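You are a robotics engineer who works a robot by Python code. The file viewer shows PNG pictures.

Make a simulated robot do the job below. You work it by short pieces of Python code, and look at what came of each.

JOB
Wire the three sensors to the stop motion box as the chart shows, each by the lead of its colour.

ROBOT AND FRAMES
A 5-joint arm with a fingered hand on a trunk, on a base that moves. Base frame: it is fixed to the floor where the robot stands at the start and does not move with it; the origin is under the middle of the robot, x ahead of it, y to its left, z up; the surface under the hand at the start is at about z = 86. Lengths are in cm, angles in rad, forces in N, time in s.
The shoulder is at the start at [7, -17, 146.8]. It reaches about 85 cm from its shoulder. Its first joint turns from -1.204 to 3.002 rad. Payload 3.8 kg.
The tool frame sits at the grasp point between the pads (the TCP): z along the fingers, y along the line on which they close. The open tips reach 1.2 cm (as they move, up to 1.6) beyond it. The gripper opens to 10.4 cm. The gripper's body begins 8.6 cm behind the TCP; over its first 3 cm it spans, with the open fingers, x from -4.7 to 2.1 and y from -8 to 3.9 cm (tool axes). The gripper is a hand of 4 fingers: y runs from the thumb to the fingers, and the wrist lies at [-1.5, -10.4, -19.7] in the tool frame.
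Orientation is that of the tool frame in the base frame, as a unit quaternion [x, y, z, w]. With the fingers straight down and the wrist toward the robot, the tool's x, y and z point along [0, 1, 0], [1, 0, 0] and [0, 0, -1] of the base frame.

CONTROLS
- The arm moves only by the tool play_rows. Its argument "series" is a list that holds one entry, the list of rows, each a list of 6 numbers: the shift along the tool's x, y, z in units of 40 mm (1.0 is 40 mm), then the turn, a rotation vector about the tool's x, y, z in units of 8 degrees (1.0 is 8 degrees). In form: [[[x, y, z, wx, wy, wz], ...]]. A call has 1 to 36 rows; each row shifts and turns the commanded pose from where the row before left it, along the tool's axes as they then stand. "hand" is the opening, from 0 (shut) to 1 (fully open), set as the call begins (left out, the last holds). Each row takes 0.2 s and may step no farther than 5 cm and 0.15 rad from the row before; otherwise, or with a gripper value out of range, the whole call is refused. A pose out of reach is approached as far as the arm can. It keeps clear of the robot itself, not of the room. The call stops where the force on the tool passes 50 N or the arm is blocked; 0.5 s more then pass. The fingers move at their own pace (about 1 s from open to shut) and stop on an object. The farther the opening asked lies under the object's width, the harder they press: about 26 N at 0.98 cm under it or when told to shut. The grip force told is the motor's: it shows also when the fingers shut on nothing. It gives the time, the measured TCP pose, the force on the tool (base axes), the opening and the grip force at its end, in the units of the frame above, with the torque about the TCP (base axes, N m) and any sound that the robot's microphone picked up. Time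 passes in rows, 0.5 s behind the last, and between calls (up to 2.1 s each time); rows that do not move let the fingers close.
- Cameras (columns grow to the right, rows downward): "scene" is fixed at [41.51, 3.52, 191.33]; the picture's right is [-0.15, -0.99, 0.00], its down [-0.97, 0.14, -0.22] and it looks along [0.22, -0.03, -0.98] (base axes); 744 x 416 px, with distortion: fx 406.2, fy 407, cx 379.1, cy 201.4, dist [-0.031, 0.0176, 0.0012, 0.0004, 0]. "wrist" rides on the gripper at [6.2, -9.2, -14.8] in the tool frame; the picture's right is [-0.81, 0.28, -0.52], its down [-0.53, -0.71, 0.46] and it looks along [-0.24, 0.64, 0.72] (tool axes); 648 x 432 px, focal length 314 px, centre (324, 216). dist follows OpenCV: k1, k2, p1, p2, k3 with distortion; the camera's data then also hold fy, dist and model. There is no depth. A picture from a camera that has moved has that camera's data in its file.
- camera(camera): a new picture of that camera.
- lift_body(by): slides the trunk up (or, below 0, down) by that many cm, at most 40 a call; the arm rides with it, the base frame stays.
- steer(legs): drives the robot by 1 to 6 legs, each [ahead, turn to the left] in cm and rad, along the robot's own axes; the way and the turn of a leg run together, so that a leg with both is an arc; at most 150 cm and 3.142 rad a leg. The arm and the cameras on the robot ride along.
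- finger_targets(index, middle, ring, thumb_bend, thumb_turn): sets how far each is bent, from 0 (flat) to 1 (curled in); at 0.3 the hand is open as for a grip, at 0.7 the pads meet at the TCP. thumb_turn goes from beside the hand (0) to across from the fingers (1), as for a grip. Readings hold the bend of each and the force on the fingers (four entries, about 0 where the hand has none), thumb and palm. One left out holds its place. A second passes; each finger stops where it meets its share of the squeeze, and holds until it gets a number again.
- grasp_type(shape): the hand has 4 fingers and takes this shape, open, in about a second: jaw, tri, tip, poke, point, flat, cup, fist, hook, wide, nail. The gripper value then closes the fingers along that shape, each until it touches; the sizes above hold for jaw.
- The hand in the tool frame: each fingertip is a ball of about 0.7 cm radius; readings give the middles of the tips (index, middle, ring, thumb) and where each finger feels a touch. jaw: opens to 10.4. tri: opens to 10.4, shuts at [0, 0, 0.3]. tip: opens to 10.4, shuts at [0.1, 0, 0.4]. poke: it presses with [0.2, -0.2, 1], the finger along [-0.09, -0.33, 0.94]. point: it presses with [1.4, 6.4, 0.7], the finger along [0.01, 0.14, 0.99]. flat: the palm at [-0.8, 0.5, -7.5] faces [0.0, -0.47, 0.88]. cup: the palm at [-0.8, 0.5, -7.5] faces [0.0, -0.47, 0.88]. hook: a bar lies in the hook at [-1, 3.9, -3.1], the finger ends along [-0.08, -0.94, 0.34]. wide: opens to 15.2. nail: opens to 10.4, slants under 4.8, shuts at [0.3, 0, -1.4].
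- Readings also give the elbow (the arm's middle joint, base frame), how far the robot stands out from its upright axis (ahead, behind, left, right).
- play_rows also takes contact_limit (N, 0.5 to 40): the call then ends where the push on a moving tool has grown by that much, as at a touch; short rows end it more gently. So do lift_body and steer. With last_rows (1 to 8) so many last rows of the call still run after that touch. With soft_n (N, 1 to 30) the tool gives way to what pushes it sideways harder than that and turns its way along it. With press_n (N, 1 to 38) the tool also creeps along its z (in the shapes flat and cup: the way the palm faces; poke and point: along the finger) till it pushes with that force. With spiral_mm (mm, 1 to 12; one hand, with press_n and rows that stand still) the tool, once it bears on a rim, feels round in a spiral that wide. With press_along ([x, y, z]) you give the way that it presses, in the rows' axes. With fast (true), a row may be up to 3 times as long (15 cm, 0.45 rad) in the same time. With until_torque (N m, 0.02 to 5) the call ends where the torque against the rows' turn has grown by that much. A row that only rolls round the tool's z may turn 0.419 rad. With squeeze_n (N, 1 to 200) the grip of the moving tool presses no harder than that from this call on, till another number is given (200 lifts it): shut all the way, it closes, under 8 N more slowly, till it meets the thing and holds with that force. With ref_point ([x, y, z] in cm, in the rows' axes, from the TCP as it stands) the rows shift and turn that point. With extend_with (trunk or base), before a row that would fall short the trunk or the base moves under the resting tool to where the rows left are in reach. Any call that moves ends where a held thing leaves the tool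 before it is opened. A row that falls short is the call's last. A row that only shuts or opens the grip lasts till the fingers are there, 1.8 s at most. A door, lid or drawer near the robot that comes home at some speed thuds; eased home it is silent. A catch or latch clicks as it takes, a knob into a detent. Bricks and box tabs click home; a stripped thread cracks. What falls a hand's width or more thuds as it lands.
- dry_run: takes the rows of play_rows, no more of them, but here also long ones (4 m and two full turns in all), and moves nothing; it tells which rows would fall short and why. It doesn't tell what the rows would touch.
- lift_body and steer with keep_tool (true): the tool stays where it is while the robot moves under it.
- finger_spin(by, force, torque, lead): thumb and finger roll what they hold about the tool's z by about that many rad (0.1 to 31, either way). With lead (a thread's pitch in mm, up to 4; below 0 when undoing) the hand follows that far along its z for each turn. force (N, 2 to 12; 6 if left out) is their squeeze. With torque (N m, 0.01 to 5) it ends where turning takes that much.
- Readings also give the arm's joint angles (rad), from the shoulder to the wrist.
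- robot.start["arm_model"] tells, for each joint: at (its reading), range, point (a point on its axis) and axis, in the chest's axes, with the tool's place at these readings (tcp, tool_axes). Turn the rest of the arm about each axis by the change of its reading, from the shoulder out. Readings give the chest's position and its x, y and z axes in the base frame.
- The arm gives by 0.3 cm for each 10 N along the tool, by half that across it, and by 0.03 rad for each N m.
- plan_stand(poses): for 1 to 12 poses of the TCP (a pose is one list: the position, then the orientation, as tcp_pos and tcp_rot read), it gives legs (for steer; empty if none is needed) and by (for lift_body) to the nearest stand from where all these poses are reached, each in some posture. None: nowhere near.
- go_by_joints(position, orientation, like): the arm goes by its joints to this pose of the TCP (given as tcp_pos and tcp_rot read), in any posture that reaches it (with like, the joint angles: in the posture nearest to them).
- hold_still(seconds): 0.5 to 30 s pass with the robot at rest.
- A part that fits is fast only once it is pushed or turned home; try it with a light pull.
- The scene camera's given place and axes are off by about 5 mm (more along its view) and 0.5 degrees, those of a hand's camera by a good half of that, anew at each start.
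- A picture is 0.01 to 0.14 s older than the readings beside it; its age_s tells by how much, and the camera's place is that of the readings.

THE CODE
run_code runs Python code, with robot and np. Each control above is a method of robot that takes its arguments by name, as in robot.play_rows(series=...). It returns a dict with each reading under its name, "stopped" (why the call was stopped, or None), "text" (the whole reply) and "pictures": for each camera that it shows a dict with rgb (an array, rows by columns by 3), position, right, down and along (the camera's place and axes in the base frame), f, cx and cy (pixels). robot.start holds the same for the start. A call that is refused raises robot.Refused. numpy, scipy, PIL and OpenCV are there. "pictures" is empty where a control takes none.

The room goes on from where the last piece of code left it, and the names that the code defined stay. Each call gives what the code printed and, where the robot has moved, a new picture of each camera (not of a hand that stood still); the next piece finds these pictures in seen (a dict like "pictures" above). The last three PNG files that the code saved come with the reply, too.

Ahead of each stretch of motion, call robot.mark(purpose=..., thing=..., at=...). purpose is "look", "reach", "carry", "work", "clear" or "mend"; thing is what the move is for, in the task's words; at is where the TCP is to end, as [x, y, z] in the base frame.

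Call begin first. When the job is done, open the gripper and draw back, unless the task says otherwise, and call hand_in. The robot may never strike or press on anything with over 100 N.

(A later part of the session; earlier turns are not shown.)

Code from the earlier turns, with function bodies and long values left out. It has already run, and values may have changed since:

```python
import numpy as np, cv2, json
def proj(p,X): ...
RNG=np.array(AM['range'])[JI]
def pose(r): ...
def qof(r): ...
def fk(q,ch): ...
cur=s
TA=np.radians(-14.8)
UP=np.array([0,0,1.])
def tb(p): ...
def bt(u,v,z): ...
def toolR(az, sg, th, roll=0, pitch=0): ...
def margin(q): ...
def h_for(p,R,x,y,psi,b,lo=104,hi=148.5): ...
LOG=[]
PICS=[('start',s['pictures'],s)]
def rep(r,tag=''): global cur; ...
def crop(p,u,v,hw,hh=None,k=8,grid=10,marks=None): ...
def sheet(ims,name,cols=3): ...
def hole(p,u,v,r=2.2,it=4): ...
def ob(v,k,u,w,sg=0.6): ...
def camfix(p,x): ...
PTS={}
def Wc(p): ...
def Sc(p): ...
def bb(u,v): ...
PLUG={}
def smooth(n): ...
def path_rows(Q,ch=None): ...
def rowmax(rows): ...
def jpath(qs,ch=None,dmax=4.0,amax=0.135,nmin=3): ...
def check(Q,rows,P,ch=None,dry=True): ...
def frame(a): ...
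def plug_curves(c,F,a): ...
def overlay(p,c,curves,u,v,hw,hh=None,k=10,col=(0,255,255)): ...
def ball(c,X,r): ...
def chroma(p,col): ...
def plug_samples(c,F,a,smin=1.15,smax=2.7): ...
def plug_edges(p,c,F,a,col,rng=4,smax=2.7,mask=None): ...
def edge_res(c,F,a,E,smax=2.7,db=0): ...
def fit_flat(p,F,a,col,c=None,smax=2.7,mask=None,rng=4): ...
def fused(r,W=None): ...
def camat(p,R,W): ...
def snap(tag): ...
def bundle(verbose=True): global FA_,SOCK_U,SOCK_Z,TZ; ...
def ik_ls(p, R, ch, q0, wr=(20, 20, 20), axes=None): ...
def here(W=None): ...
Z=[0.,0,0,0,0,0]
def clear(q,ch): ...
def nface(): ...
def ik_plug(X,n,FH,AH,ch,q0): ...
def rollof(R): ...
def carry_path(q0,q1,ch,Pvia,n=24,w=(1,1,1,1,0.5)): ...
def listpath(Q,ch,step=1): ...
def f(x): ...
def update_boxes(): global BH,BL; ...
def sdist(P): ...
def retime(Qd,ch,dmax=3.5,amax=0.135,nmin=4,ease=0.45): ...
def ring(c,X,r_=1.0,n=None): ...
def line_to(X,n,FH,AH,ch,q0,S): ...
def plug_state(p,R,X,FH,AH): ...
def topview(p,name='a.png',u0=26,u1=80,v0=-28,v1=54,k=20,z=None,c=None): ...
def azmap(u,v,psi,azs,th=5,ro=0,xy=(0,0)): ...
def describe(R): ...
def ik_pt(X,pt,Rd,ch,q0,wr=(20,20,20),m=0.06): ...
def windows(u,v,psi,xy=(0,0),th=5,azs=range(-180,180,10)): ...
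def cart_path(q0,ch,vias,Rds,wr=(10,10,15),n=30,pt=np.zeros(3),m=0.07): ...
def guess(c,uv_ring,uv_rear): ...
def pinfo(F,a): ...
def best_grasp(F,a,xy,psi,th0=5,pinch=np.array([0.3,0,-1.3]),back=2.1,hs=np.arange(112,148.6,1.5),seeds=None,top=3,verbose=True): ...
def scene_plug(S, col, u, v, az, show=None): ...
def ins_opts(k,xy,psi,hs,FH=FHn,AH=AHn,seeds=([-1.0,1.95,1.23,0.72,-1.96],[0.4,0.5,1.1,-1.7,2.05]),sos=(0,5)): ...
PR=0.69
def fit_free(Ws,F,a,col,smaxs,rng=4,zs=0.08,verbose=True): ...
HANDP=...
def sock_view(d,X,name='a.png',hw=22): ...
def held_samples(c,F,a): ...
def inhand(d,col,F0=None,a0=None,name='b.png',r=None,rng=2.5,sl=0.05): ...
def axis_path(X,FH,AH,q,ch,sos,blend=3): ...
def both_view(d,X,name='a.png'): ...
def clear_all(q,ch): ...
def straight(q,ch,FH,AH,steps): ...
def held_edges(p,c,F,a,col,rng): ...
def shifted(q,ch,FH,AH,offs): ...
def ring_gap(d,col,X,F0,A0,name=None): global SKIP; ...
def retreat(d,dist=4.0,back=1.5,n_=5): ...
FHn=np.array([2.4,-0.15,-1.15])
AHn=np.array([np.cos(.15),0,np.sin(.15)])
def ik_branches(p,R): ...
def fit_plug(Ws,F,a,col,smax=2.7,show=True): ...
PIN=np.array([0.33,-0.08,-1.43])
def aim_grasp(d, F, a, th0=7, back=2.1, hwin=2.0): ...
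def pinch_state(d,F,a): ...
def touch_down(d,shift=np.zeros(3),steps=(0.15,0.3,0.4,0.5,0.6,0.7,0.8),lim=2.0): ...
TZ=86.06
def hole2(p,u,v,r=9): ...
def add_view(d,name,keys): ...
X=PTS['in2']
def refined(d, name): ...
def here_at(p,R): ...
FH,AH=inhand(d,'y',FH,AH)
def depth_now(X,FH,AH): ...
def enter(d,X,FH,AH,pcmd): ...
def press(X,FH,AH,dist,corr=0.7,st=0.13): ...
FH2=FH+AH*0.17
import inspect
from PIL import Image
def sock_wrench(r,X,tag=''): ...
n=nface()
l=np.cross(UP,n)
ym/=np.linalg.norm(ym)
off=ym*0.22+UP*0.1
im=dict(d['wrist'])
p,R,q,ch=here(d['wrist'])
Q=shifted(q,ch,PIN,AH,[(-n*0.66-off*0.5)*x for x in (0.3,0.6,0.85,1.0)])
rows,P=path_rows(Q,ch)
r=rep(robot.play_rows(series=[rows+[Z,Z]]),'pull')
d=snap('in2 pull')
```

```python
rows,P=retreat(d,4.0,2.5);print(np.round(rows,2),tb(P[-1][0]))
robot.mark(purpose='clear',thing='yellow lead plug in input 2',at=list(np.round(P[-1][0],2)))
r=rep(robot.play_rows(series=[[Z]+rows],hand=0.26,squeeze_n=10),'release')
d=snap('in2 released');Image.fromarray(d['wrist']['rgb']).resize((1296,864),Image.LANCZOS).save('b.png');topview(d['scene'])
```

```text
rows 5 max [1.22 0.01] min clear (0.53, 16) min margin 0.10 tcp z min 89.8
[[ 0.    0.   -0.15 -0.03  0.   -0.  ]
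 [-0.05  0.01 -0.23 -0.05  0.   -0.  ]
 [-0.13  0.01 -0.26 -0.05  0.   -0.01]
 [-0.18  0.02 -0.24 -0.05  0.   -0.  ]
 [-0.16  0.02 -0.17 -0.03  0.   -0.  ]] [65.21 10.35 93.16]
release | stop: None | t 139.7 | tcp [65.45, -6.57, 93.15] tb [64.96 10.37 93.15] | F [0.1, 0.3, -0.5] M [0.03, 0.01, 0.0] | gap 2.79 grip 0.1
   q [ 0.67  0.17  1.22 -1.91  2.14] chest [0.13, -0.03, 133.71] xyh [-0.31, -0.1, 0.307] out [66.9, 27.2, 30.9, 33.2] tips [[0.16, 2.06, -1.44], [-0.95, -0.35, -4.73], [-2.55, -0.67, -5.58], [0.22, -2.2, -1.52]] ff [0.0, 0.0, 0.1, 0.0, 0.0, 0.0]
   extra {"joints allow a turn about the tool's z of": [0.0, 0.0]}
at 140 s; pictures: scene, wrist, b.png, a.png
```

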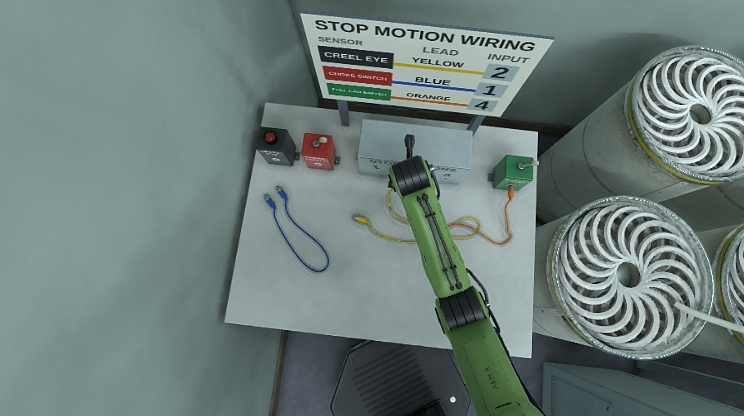

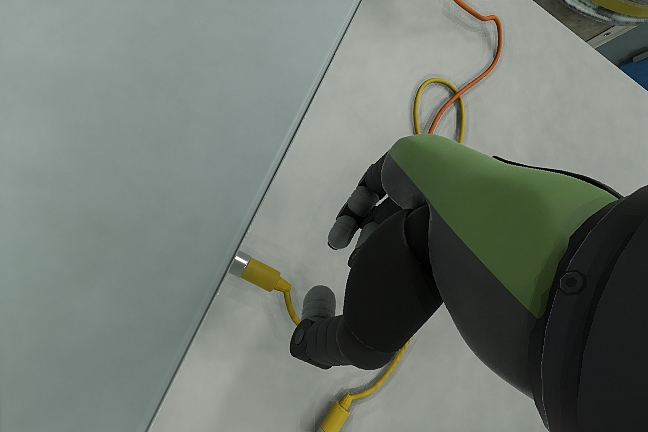

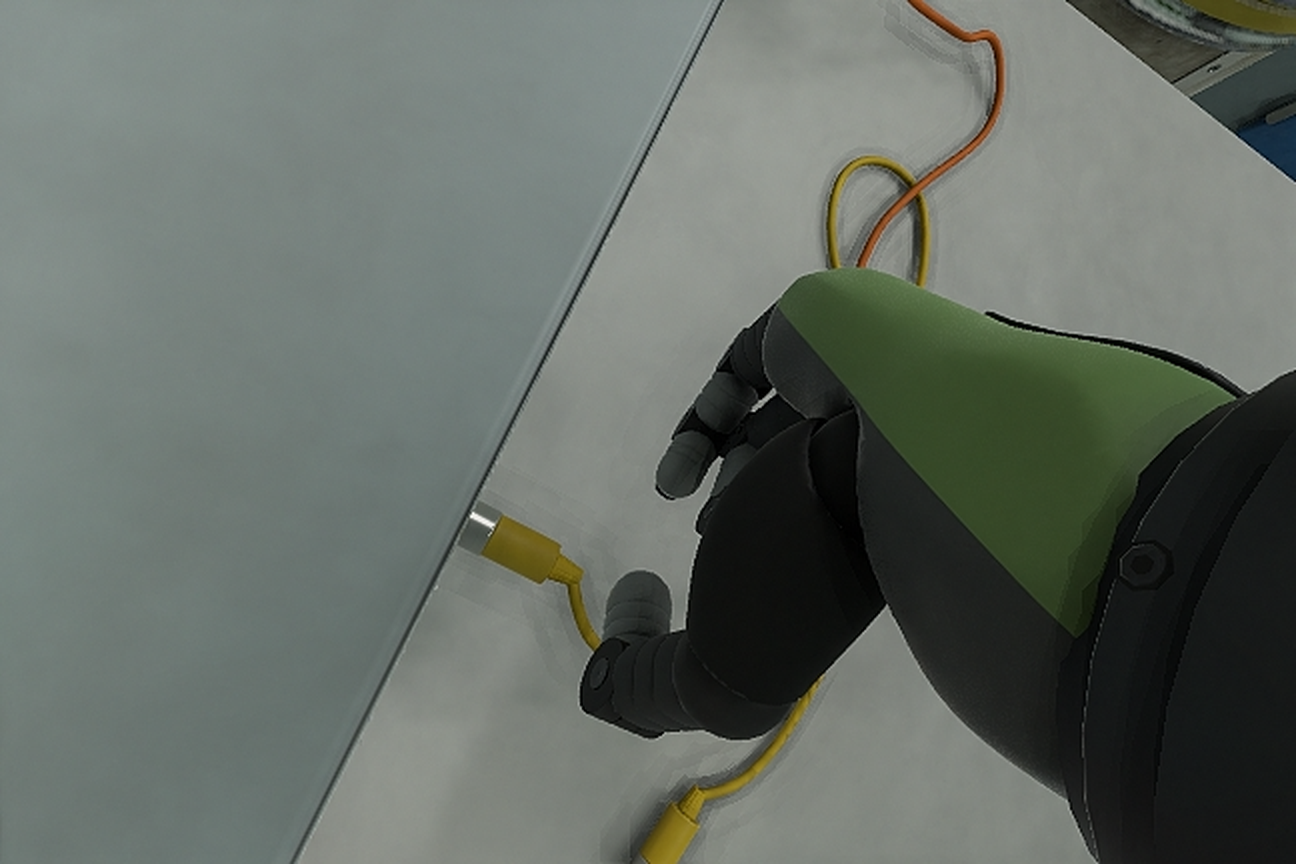

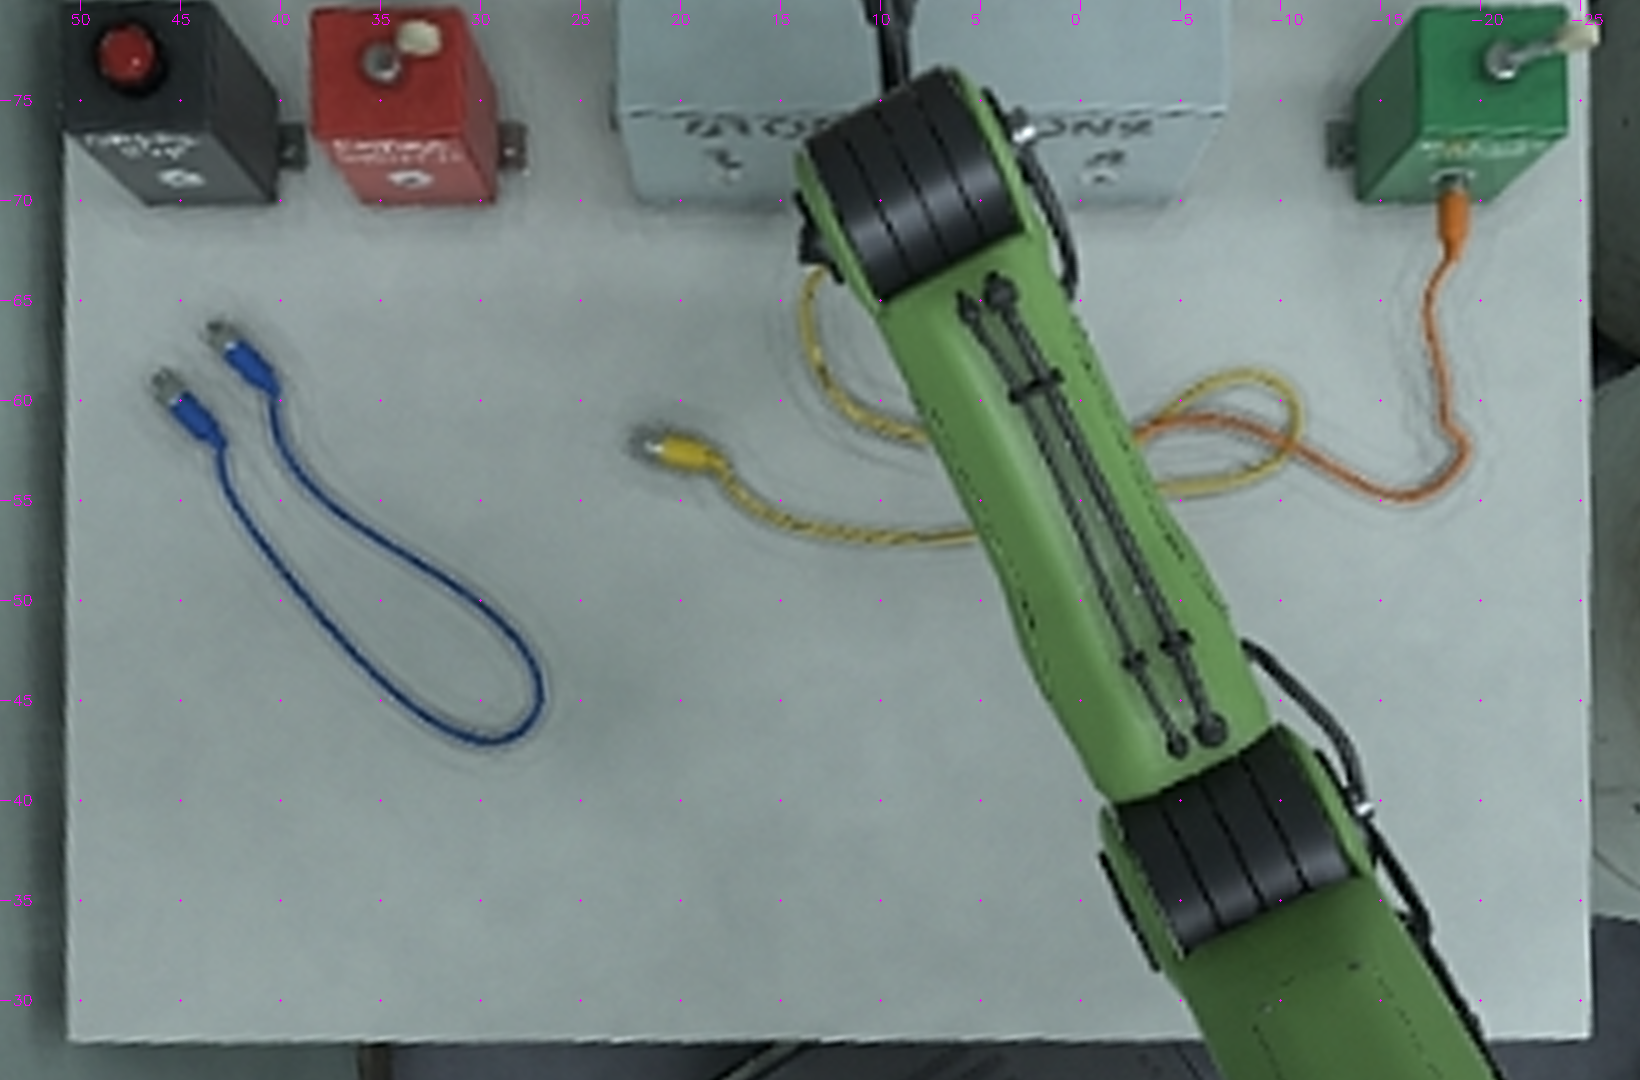

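```python
c=Wc(d['W']);n=nface()
sheet([overlay(d['W'],c,plug_curves(c,X,n),262,270,45,36,10)],'a.png')
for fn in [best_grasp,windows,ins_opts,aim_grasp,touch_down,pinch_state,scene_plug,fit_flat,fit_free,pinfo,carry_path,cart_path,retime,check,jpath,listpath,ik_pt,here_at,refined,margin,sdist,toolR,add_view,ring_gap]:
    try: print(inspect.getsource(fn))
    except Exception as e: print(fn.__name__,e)
print(PLUG);print(FHn,AHn)
```

```text
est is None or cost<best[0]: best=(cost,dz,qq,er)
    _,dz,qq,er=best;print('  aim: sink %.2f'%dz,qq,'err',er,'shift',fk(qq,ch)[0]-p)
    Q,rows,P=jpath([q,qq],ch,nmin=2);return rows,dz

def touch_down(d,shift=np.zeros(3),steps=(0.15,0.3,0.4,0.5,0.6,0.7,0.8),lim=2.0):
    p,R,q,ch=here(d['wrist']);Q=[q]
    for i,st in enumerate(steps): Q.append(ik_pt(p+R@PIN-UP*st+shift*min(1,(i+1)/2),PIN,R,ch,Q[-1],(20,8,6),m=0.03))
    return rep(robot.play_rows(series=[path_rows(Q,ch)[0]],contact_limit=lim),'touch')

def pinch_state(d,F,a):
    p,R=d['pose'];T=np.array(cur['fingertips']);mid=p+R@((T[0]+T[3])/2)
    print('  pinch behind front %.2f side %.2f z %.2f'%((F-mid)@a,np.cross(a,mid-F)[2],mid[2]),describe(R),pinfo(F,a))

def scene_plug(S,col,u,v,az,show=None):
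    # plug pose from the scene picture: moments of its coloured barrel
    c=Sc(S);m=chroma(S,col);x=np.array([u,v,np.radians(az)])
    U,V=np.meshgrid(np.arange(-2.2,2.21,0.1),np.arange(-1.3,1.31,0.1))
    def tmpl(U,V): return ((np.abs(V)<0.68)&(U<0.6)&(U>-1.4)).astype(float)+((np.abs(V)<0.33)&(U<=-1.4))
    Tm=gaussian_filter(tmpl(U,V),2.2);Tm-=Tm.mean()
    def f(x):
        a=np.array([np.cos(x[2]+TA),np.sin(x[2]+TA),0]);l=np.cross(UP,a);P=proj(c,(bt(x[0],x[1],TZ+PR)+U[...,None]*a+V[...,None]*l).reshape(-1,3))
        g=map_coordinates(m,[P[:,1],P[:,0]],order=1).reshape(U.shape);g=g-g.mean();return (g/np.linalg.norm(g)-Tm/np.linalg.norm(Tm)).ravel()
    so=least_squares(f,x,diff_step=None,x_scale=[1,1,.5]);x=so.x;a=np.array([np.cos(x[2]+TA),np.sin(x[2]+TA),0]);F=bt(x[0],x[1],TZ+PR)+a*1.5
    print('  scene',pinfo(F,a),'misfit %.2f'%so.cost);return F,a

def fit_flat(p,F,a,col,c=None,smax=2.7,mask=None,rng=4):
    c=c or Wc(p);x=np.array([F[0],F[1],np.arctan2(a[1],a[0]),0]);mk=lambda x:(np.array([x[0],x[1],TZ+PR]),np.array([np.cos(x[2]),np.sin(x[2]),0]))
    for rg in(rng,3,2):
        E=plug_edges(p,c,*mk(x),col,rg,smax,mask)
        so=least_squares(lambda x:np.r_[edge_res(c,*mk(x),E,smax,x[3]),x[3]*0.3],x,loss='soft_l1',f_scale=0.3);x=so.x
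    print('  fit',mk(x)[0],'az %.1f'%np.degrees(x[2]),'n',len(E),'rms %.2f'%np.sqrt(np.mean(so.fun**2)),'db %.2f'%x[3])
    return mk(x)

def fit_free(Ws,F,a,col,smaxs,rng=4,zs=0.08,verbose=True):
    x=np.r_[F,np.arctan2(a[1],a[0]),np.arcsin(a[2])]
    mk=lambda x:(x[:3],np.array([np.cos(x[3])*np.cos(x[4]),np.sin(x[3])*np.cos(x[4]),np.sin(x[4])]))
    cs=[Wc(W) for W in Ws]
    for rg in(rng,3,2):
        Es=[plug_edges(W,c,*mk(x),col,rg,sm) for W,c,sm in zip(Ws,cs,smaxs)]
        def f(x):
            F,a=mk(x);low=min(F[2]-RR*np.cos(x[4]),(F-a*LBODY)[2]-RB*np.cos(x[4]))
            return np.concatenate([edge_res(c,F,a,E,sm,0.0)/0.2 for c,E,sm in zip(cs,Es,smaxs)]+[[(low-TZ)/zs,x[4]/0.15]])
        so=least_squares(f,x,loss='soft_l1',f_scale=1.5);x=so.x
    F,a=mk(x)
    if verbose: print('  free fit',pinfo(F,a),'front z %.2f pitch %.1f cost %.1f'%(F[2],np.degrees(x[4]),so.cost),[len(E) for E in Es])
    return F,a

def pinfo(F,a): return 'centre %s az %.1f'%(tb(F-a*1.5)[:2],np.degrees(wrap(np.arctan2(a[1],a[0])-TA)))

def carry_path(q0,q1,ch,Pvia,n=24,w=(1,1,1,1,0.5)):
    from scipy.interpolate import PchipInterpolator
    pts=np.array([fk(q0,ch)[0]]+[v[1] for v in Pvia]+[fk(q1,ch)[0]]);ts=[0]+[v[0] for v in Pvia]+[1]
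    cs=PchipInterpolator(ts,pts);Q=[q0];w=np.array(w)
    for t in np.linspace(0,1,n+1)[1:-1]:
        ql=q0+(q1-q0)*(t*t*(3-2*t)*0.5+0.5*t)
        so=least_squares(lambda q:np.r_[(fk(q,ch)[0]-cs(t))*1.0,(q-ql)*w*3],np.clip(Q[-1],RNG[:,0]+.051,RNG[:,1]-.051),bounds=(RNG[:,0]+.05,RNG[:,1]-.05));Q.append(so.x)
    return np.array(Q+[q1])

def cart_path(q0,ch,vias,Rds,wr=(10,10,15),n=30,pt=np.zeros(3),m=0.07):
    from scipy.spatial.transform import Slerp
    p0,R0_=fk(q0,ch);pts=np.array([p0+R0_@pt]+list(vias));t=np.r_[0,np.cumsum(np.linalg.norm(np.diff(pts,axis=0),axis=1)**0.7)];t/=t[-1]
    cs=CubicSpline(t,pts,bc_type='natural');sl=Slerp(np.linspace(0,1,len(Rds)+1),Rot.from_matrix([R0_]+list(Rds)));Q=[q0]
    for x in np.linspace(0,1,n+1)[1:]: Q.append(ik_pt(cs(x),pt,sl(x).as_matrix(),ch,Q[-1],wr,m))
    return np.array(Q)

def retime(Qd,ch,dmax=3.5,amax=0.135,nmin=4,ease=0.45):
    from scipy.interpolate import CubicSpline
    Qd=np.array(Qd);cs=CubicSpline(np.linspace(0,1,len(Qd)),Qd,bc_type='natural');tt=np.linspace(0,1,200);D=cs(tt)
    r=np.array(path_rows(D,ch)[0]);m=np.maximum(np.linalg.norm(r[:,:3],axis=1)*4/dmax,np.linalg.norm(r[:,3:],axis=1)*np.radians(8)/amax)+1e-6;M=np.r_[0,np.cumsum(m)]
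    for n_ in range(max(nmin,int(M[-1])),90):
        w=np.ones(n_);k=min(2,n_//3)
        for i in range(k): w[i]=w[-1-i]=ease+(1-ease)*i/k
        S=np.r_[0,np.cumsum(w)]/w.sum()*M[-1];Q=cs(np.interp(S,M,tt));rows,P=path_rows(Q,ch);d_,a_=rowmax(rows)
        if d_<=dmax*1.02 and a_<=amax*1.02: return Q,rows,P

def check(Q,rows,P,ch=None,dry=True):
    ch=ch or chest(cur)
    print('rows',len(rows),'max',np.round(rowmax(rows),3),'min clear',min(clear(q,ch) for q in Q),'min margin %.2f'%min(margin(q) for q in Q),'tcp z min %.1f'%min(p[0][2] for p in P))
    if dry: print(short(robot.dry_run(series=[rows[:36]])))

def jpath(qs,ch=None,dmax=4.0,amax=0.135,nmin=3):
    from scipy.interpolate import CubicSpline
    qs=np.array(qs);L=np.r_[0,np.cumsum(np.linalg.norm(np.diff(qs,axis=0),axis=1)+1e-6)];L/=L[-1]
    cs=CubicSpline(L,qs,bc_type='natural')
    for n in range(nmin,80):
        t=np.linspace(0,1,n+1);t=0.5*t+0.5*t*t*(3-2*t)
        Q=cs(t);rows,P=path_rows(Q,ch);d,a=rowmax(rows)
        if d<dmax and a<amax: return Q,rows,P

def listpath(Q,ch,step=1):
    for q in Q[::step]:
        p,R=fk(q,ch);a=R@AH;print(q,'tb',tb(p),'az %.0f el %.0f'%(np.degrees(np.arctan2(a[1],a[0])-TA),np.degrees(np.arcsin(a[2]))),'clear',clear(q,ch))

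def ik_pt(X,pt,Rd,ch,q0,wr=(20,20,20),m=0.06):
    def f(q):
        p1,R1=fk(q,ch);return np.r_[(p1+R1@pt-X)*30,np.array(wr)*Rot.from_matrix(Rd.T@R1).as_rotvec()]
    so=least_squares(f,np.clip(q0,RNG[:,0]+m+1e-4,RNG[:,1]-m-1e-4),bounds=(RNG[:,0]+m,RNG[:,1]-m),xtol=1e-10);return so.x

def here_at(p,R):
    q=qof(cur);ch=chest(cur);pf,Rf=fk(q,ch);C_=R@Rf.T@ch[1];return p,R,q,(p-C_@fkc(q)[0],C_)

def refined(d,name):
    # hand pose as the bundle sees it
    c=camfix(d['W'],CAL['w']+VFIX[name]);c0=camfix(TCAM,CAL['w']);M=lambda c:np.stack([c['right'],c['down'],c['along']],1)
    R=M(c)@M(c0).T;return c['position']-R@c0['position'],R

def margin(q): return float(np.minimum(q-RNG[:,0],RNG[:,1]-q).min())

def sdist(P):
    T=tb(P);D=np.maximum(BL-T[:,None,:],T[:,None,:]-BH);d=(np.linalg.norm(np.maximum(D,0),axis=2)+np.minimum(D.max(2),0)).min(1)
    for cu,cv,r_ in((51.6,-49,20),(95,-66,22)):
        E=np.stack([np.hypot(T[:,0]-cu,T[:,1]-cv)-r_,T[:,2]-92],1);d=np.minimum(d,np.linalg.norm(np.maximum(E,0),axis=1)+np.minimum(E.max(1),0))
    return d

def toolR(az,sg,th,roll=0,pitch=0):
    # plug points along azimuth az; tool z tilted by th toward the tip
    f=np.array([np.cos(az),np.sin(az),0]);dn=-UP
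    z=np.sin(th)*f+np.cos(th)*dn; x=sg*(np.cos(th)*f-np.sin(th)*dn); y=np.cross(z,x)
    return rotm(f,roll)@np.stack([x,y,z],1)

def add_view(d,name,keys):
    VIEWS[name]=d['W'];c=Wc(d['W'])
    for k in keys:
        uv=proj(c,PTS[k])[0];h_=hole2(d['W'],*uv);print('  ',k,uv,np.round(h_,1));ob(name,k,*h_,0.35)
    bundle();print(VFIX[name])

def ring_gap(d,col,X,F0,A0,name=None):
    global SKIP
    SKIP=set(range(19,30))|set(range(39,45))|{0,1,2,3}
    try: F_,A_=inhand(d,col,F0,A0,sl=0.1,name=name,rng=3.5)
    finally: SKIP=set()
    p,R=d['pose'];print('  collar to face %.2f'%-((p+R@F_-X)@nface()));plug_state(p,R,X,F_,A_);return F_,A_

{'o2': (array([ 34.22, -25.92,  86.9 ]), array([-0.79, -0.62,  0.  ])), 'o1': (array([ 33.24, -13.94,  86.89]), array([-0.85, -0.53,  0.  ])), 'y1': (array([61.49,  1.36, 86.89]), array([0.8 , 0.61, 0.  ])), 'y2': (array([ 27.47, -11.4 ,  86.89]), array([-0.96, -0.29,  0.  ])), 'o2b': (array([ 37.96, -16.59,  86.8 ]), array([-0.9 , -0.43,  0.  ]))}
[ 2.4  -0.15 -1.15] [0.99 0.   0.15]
at 140 s; pictures: a.png
```

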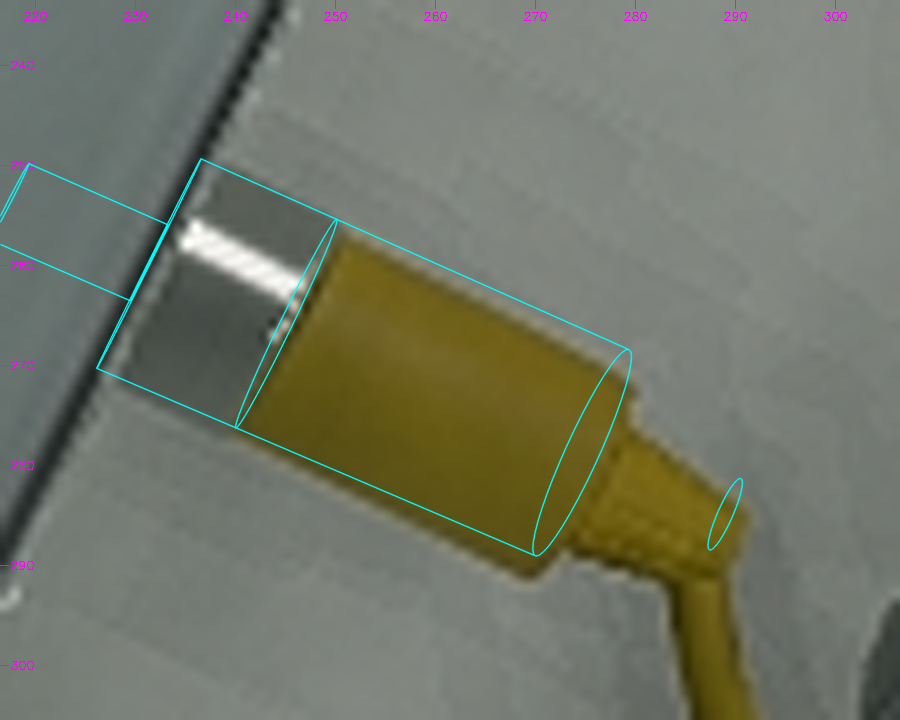

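```python
ims=[]
for i in (37,38,39,len(PICS)-1):
    ims.append(crop(PICS[i][1]['scene'],440,270,80,80,4,grid=20))
sheet(ims,'a.png',2)
Image.fromarray(PICS[38][1]['wrist']['rgb']).save('b.png')
print(RNG)
```

```text
[[-1.15  2.97]
 [-0.4   2.57]
 [ 0.03  2.51]
 [-2.01  2.01]
 [-3.    3.  ]]
at 140 s; pictures: a.png, b.png
```

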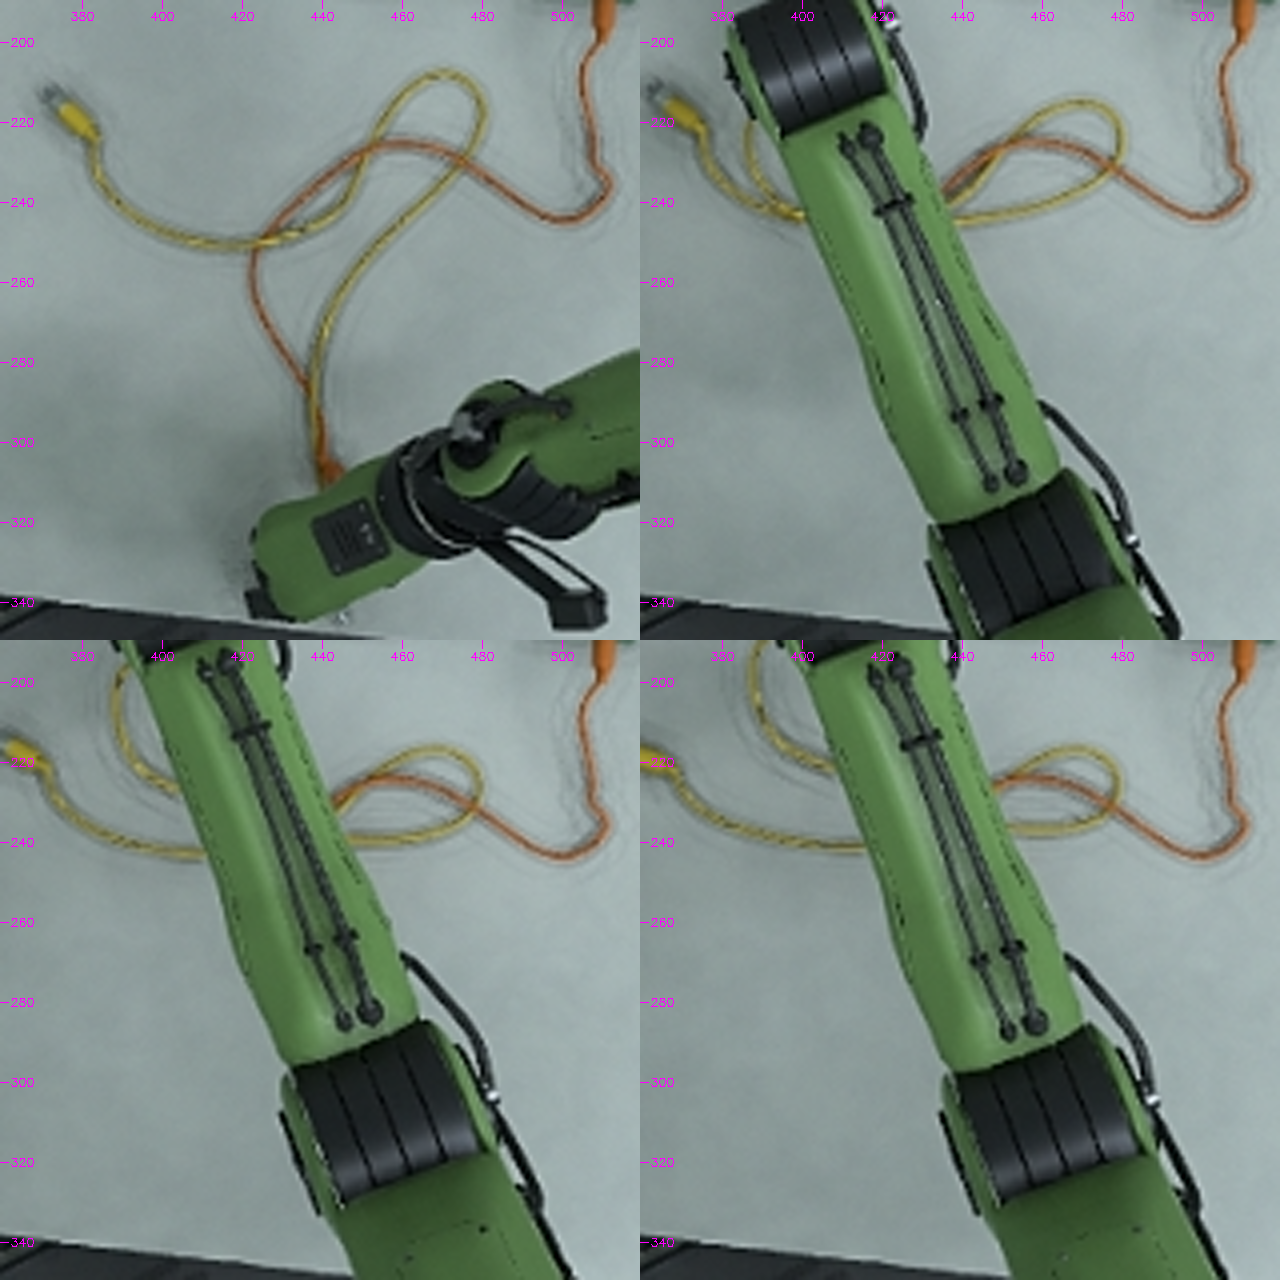

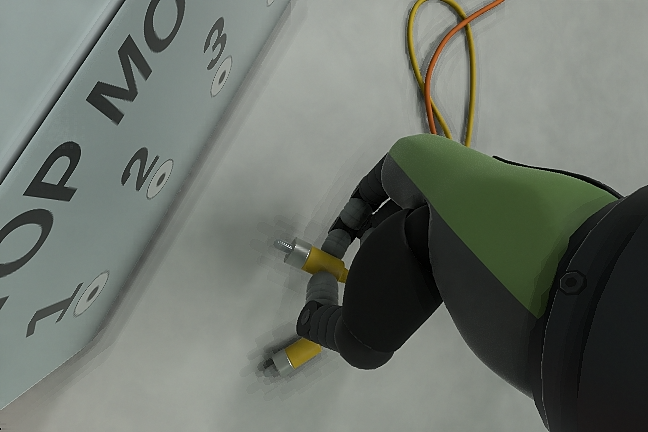

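```python
for i,(t,l_) in enumerate(LOG):
    if l_['clock']>60: print(i,t,l_['clock'],np.round(tb(l_['tcp_pos']),1),qof(l_),l_['chest position'][2],l_['robot x, y, heading'])
u_,v_,az_=36.7,-3.9,-133
a1=np.array([np.cos(np.radians(az_)+TA),np.sin(np.radians(az_)+TA),0]);F1=bt(u_,v_,TZ+PR)+a1*1.5
for psi in (0,8,17.6,28,40,55):
    best_grasp(F1,a1,(-0.3,-0.1),psi,th0=7,top=2)
ins_opts('in4',(-0.3,-0.1),17.6,[118,122,126,130,134,138,142])
```

```text
17 nail 60.3 [ 43.6 -15.  116.7] [-0.97  1.81  1.49  1.31  1.3 ] 147.83 [-0.03, 0.07, 0.296]
18 turn 63.4 [ 38.8 -24.8 116.9] [-0.98  1.81  1.49  1.3   1.3 ] 148.07 [-0.07, -0.03, 0.062]
19 swing 67.6 [ 41.3 -14.6 111.6] [-1.09  2.49  1.83  0.72  0.61] 148.05 [-0.07, -0.03, 0.06]
20 down 70.9 [ 41.2 -14.5  88.2] [-1.09  2.49  1.84  0.71  0.6 ] 124.51 [-0.07, -0.03, 0.06]
21 down 73.0 [ 41.4 -14.5  85.6] [-1.09  2.49  1.84  0.72  0.6 ] 122.07 [-0.07, -0.03, 0.06]
22 pinch 75.2 [ 41.4 -14.5  85.6] [-1.09  2.49  1.84  0.72  0.6 ] 122.08 [-0.07, -0.03, 0.06]
23 carry 80.4 [ 62.8 -16.   93.1] [-0.96  2.33  1.52  0.56 -1.7 ] 122.03 [-0.07, -0.03, 0.06]
24 down 81.5 [ 62.7 -16.1  90.2] [-0.96  2.33  1.52  0.55 -1.7 ] 119.18 [-0.07, -0.03, 0.06]
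25 align 82.8 [ 66.4 -16.2  89.8] [-1.02  2.43  1.43  0.52 -1.74] 118.93 [-0.07, -0.03, 0.06]
26 push 85.1 [ 67.4 -16.2  89.8] [-1.04  2.46  1.38  0.53 -1.72] 118.83 [-0.07, -0.03, 0.06]
27 push 87.8 [ 67.6 -16.1  89.7] [-1.06  2.48  1.35  0.55 -1.71] 118.93 [-0.06, -0.03, 0.062]
28 push 90.4 [ 67.9 -15.9  89.7] [-1.06  2.48  1.34  0.56 -1.7 ] 118.93 [-0.06, -0.03, 0.062]
29 press 91.3 [ 68.  -16.2  89.7] [-1.07  2.49  1.33  0.58 -1.69] 118.89 [-0.08, -0.03, 0.06]
30 press 92.5 [ 68.1 -15.9  89.8] [-1.08  2.5   1.31  0.59 -1.68] 118.94 [-0.07, -0.03, 0.06]
31 pull 94.0 [ 67.9 -15.9  89.7] [-1.06  2.48  1.34  0.57 -1.71] 118.9 [-0.06, -0.03, 0.062]
32 pull 95.0 [ 67.9 -16.1  89.9] [-1.05  2.48  1.34  0.58 -1.7 ] 118.79 [-0.07, -0.03, 0.062]
33 release 98.3 [ 65.2 -19.3  92.2] [-0.94  2.28  1.4   0.65 -1.83] 118.79 [-0.07, -0.03, 0.06]
34 up 99.9 [ 65.1 -19.3 101.2] [-0.94  2.27  1.4   0.66 -1.83] 127.76 [-0.07, -0.03, 0.06]
35 swing 105.5 [ 29.8 -10.1  92.6] [-1.01  2.27  2.35  0.12  0.94] 127.98 [-0.07, -0.03, 0.06]
36 turn 106.7 [31.4 -2.2 92.6] [-1.01  2.27  2.35  0.12  0.94] 127.98 [-0.31, -0.1, 0.307]
37 aim 107.4 [31.4 -2.9 91.8] [-1.04  2.23  2.35  0.1   0.91] 128.06 [-0.31, -0.1, 0.307]
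38 down 108.7 [31.3 -2.6 85.9] [-1.04  2.23  2.35  0.09  0.91] 122.02 [-0.31, -0.1, 0.307]
39 touch 110.5 [31.6 -2.6 85.3] [-1.04  2.11  2.4  -0.04  0.84] 122.03 [-0.31, -0.1, 0.307]
40 lean 111.4 [31.6 -2.6 85.7] [-1.03  2.2   2.35  0.07  0.9 ] 122.03 [-0.31, -0.1, 0.307]
41 down 112.6 [31.7 -2.6 85.3] [-1.03  2.2   2.36  0.07  0.9 ] 121.63 [-0.31, -0.1, 0.307]
42 pinch 114.1 [31.7 -2.6 85.3] [-1.03  2.2   2.35  0.07  0.9 ] 121.63 [-0.31, -0.1, 0.307]
43 lift 116.1 [31.8 -2.7 97.2] [-1.03  2.2   2.35  0.07  0.9 ] 133.64 [-0.31, -0.1, 0.307]
44 carry 122.3 [60.3 12.4 89.6] [ 0.52  0.11  1.36 -1.88  2.17] 133.58 [-0.31, -0.1, 0.307]
45 align 125.0 [66.  12.3 89.6] [ 0.68  0.15  1.06 -1.75  2.16] 133.58 [-0.31, -0.1, 0.307]
46 enter 127.8 [66.6 12.2 89.5] [ 0.73  0.15  0.96 -1.72  2.15] 133.7 [-0.31, -0.1, 0.307]
47 press 131.6 [67.5 12.2 89.5] [ 0.78  0.15  0.88 -1.68  2.14] 133.59 [-0.31, -0.1, 0.307]
48 square 132.8 [67.9 12.5 89.8] [ 0.79  0.16  0.86 -1.68  2.14] 133.57 [-0.3, -0.1, 0.307]
49 pull 136.4 [67.7 12.5 89.7] [ 0.78  0.15  0.9  -1.69  2.14] 133.68 [-0.3, -0.1, 0.307]
50 release 139.7 [65.  10.4 93.2] [ 0.67  0.17  1.22 -1.91  2.14] 133.71 [-0.31, -0.1, 0.307]
   psi 8 cost 10.2 h 112.0 [-0.66  2.31  2.39  0.16  1.  ] err(roll,th,yaw) [ -0.3  -14.78  23.25] margin 0.12
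   psi 8 cost 12.6 h 113.5 [-0.7   2.2   2.43  0.04  0.91] err(roll,th,yaw) [ -1.35 -19.3   26.48] margin 0.09
   psi 17.6 cost 0.1 h 121.0 [-1.02  2.41  2.09  0.46  0.81] err(roll,th,yaw) [ 0.05 -0.15  0.14] margin 0.13
   psi 17.6 cost 2.8 h 119.5 [-1.02  2.47  2.04  0.61  0.84] err(roll,th,yaw) [-1.45  4.23 -3.36] margin 0.10
   psi 28 cost 15.1 h 130.0 [-1.09  1.5   2.09  0.12  0.56] err(roll,th,yaw) [ -8.87 -14.69  32.48] margin 0.06
   psi 28 cost 18.3 h 131.5 [-1.03  1.18  2.17 -0.12  0.29] err(roll,th,yaw) [ -3.64 -25.84  41.4 ] margin 0.12
   psi 40 cost 30.5 h 133.0 [-1.09  1.09  1.69  0.77  0.23] err(roll,th,yaw) [-26.84 -25.6   23.14] margin 0.06
   psi 55 cost 31.8 h 137.5 [-1.09  0.81  1.38  1.02  0.02] err(roll,th,yaw) [-27.27 -31.12  17.23] margin 0.06
      in4 psi 17.6 h 118 [-0.98  2.42  1.46  0.53 -1.58] roll [59, 67] margin 0.14
      in4 psi 17.6 h 122 [-1.09  2.49  1.42  0.48 -1.55] roll [53, 59] margin 0.07
      in4 psi 17.6 h 134 [ 0.61  0.32  1.12 -1.79  1.98] roll [22, 22] margin 0.09
      in4 psi 17.6 h 138 [ 0.61  0.31  0.99 -1.65  1.99] roll [23, 22] margin 0.22
      in4 psi 17.6 h 142 [ 0.63  0.29  0.82 -1.49  2.  ] roll [24, 23] margin 0.36
at 140 s; pictures: none, as the robot has not moved
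```

```python
p,R,q,ch=here(d['wrist'])
qg=best_grasp(F1,a1,(-0.3,-0.1),17.6,th0=7,top=1,pinch=PIN,hs=np.arange(118,124,0.25))[0]
q1=qg[2];print(tb(fk(q1,ch)[0]))
Qc=carry_path(q,q1,ch,[(0.2,bt(58,8,98)),(0.55,bt(47,2,101))])
Q,rows,P=retime(Qc,ch,dmax=4.0,amax=0.14);check(Q,rows,P,ch);listpath(Q,ch,2)
```

```text
psi 17.6 cost 0.1 h 120.8 [-1.02  2.41  2.1   0.46  0.81] err(roll,th,yaw) [ 0.04 -0.1   0.09] margin 0.13
[37.46 -2.98 98.29]
rows 33 max [2.42 0.14] min clear (3.52, 15) min margin 0.05 tcp z min 93.1
every row is in reach
[ 0.67  0.17  1.22 -1.91  2.14] tb [65.02 10.37 93.14] az 0 el 0 clear (3.52, 15)
[ 0.62  0.18  1.35 -1.96  1.98] tb [63.64  9.98 94.28] az 9 el 1 clear (4.28, 12)
[ 0.49  0.2   1.61 -1.96  1.76] tb [61.42  9.25 96.01] az 24 el 7 clear (5.43, 9)
[ 0.3   0.23  1.94 -1.9   1.63] tb [57.85  7.87 97.95] az 36 el 17 clear (8.4, 9)
[ 0.09  0.27  2.14 -1.61  1.65] tb [56.31  7.22 98.63] az 44 el 31 clear (9.04, 0)
[-0.14  0.36  2.25 -1.25  1.65] tb [54.39  6.14 99.32] az 58 el 42 clear (10.92, 0)
[-0.32  0.51  2.28 -0.91  1.63] tb [ 52.4    4.96 100.02] az 80 el 45 clear (12.4, 11)
[-0.45  0.71  2.28 -0.65  1.61] tb [ 50.63   3.87 100.55] az 100 el 40 clear (13.58, 11)
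[-0.54  0.92  2.27 -0.48  1.57] tb [ 49.08   2.92 100.91] az 116 el 32 clear (14.09, 14)
[-0.61  1.14  2.27 -0.36  1.53] tb [ 47.72   2.16 101.08] az 129 el 22 clear (13.21, 0)
[-0.67  1.35  2.27 -0.26  1.47] tb [ 46.51   1.57 101.08] az 141 el 13 clear (14.35, 14)
[-0.72  1.55  2.26 -0.17  1.4 ] tb [ 45.4    1.09 100.96] az 153 el 5 clear (14.46, 14)
[-0.76  1.74  2.23 -0.04  1.32] tb [ 44.22   0.62 100.75] az 167 el -0 clear (14.54, 14)
[-0.81  1.92  2.17  0.14  1.24] tb [ 42.7   -0.12 100.5 ] az 183 el -1 clear (14.57, 14)
[-0.87  2.09  2.14  0.29  1.13] tb [ 41.03  -1.02 100.14] az -162 el -1 clear (14.46, 14)
[-0.94  2.25  2.11  0.39  0.99] tb [39.35 -1.94 99.52] az -146 el -0 clear (14.03, 14)
[-1.    2.38  2.1   0.45  0.85] tb [37.86 -2.76 98.61] az -133 el 1 clear (13.15, 6)
at 140 s; pictures: scene, wrist
```

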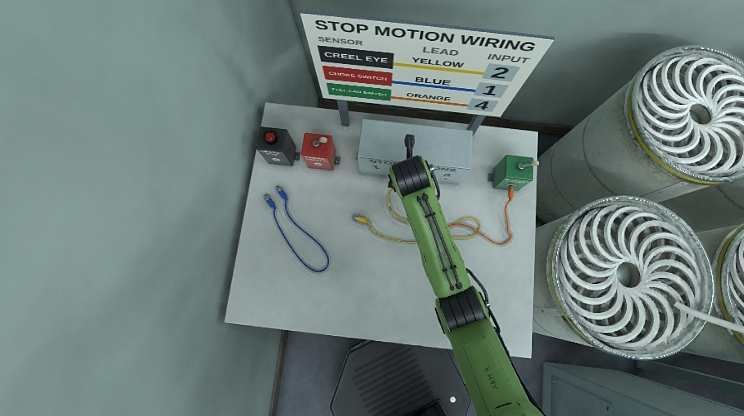

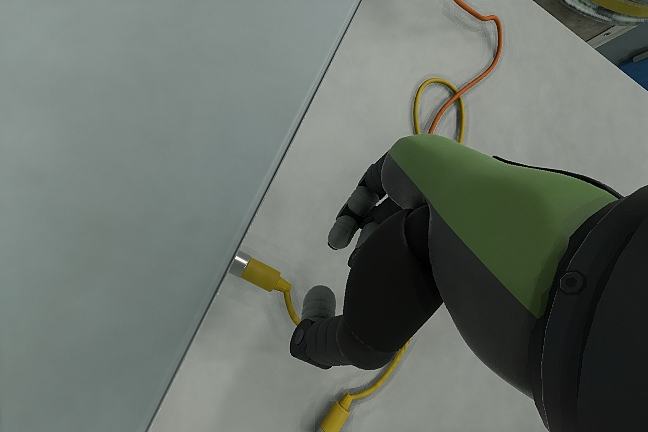

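```python
robot.mark(purpose='reach',thing='free plug of the orange lead',at=list(np.round(fk(q1,ch)[0]-[0,0,12.9],2)))
r=rep(robot.play_rows(series=[rows],hand=0.25),'swing')
d=snap('o1 a');topview(d['scene'])
c=Wc(d['W']);uv=proj(c,F1-a1*1.5)[0];print(uv);sheet([overlay(d['W'],c,plug_curves(c,F1,a1),*uv,70,56,7)],'b.png')
```

```text
swing | stop: None | t 146.8 | tcp [35.78, -12.58, 98.36] tb [37.81 -3.02 98.36] | F [-0.1, 0.7, -0.3] M [0.04, 0.01, 0.02] | gap 2.5 grip 0.1
   q [-1.02  2.41  2.09  0.48  0.81] chest [0.14, -0.02, 133.73] xyh [-0.31, -0.1, 0.307] out [42.5, 27.2, 30.9, 47.2] tips [[0.08, 1.98, -1.25], [-0.95, -0.35, -4.73], [-2.56, -0.71, -5.49], [0.2, -2.03, -1.5]] ff [0.1, 0.0, 0.0, 0.0, 0.0, 0.0]
   extra {"joints allow a turn about the tool's z of": [0.0, 0.0]}
[251.35 317.74]
at 147 s; pictures: scene, wrist, a.png, b.png
```

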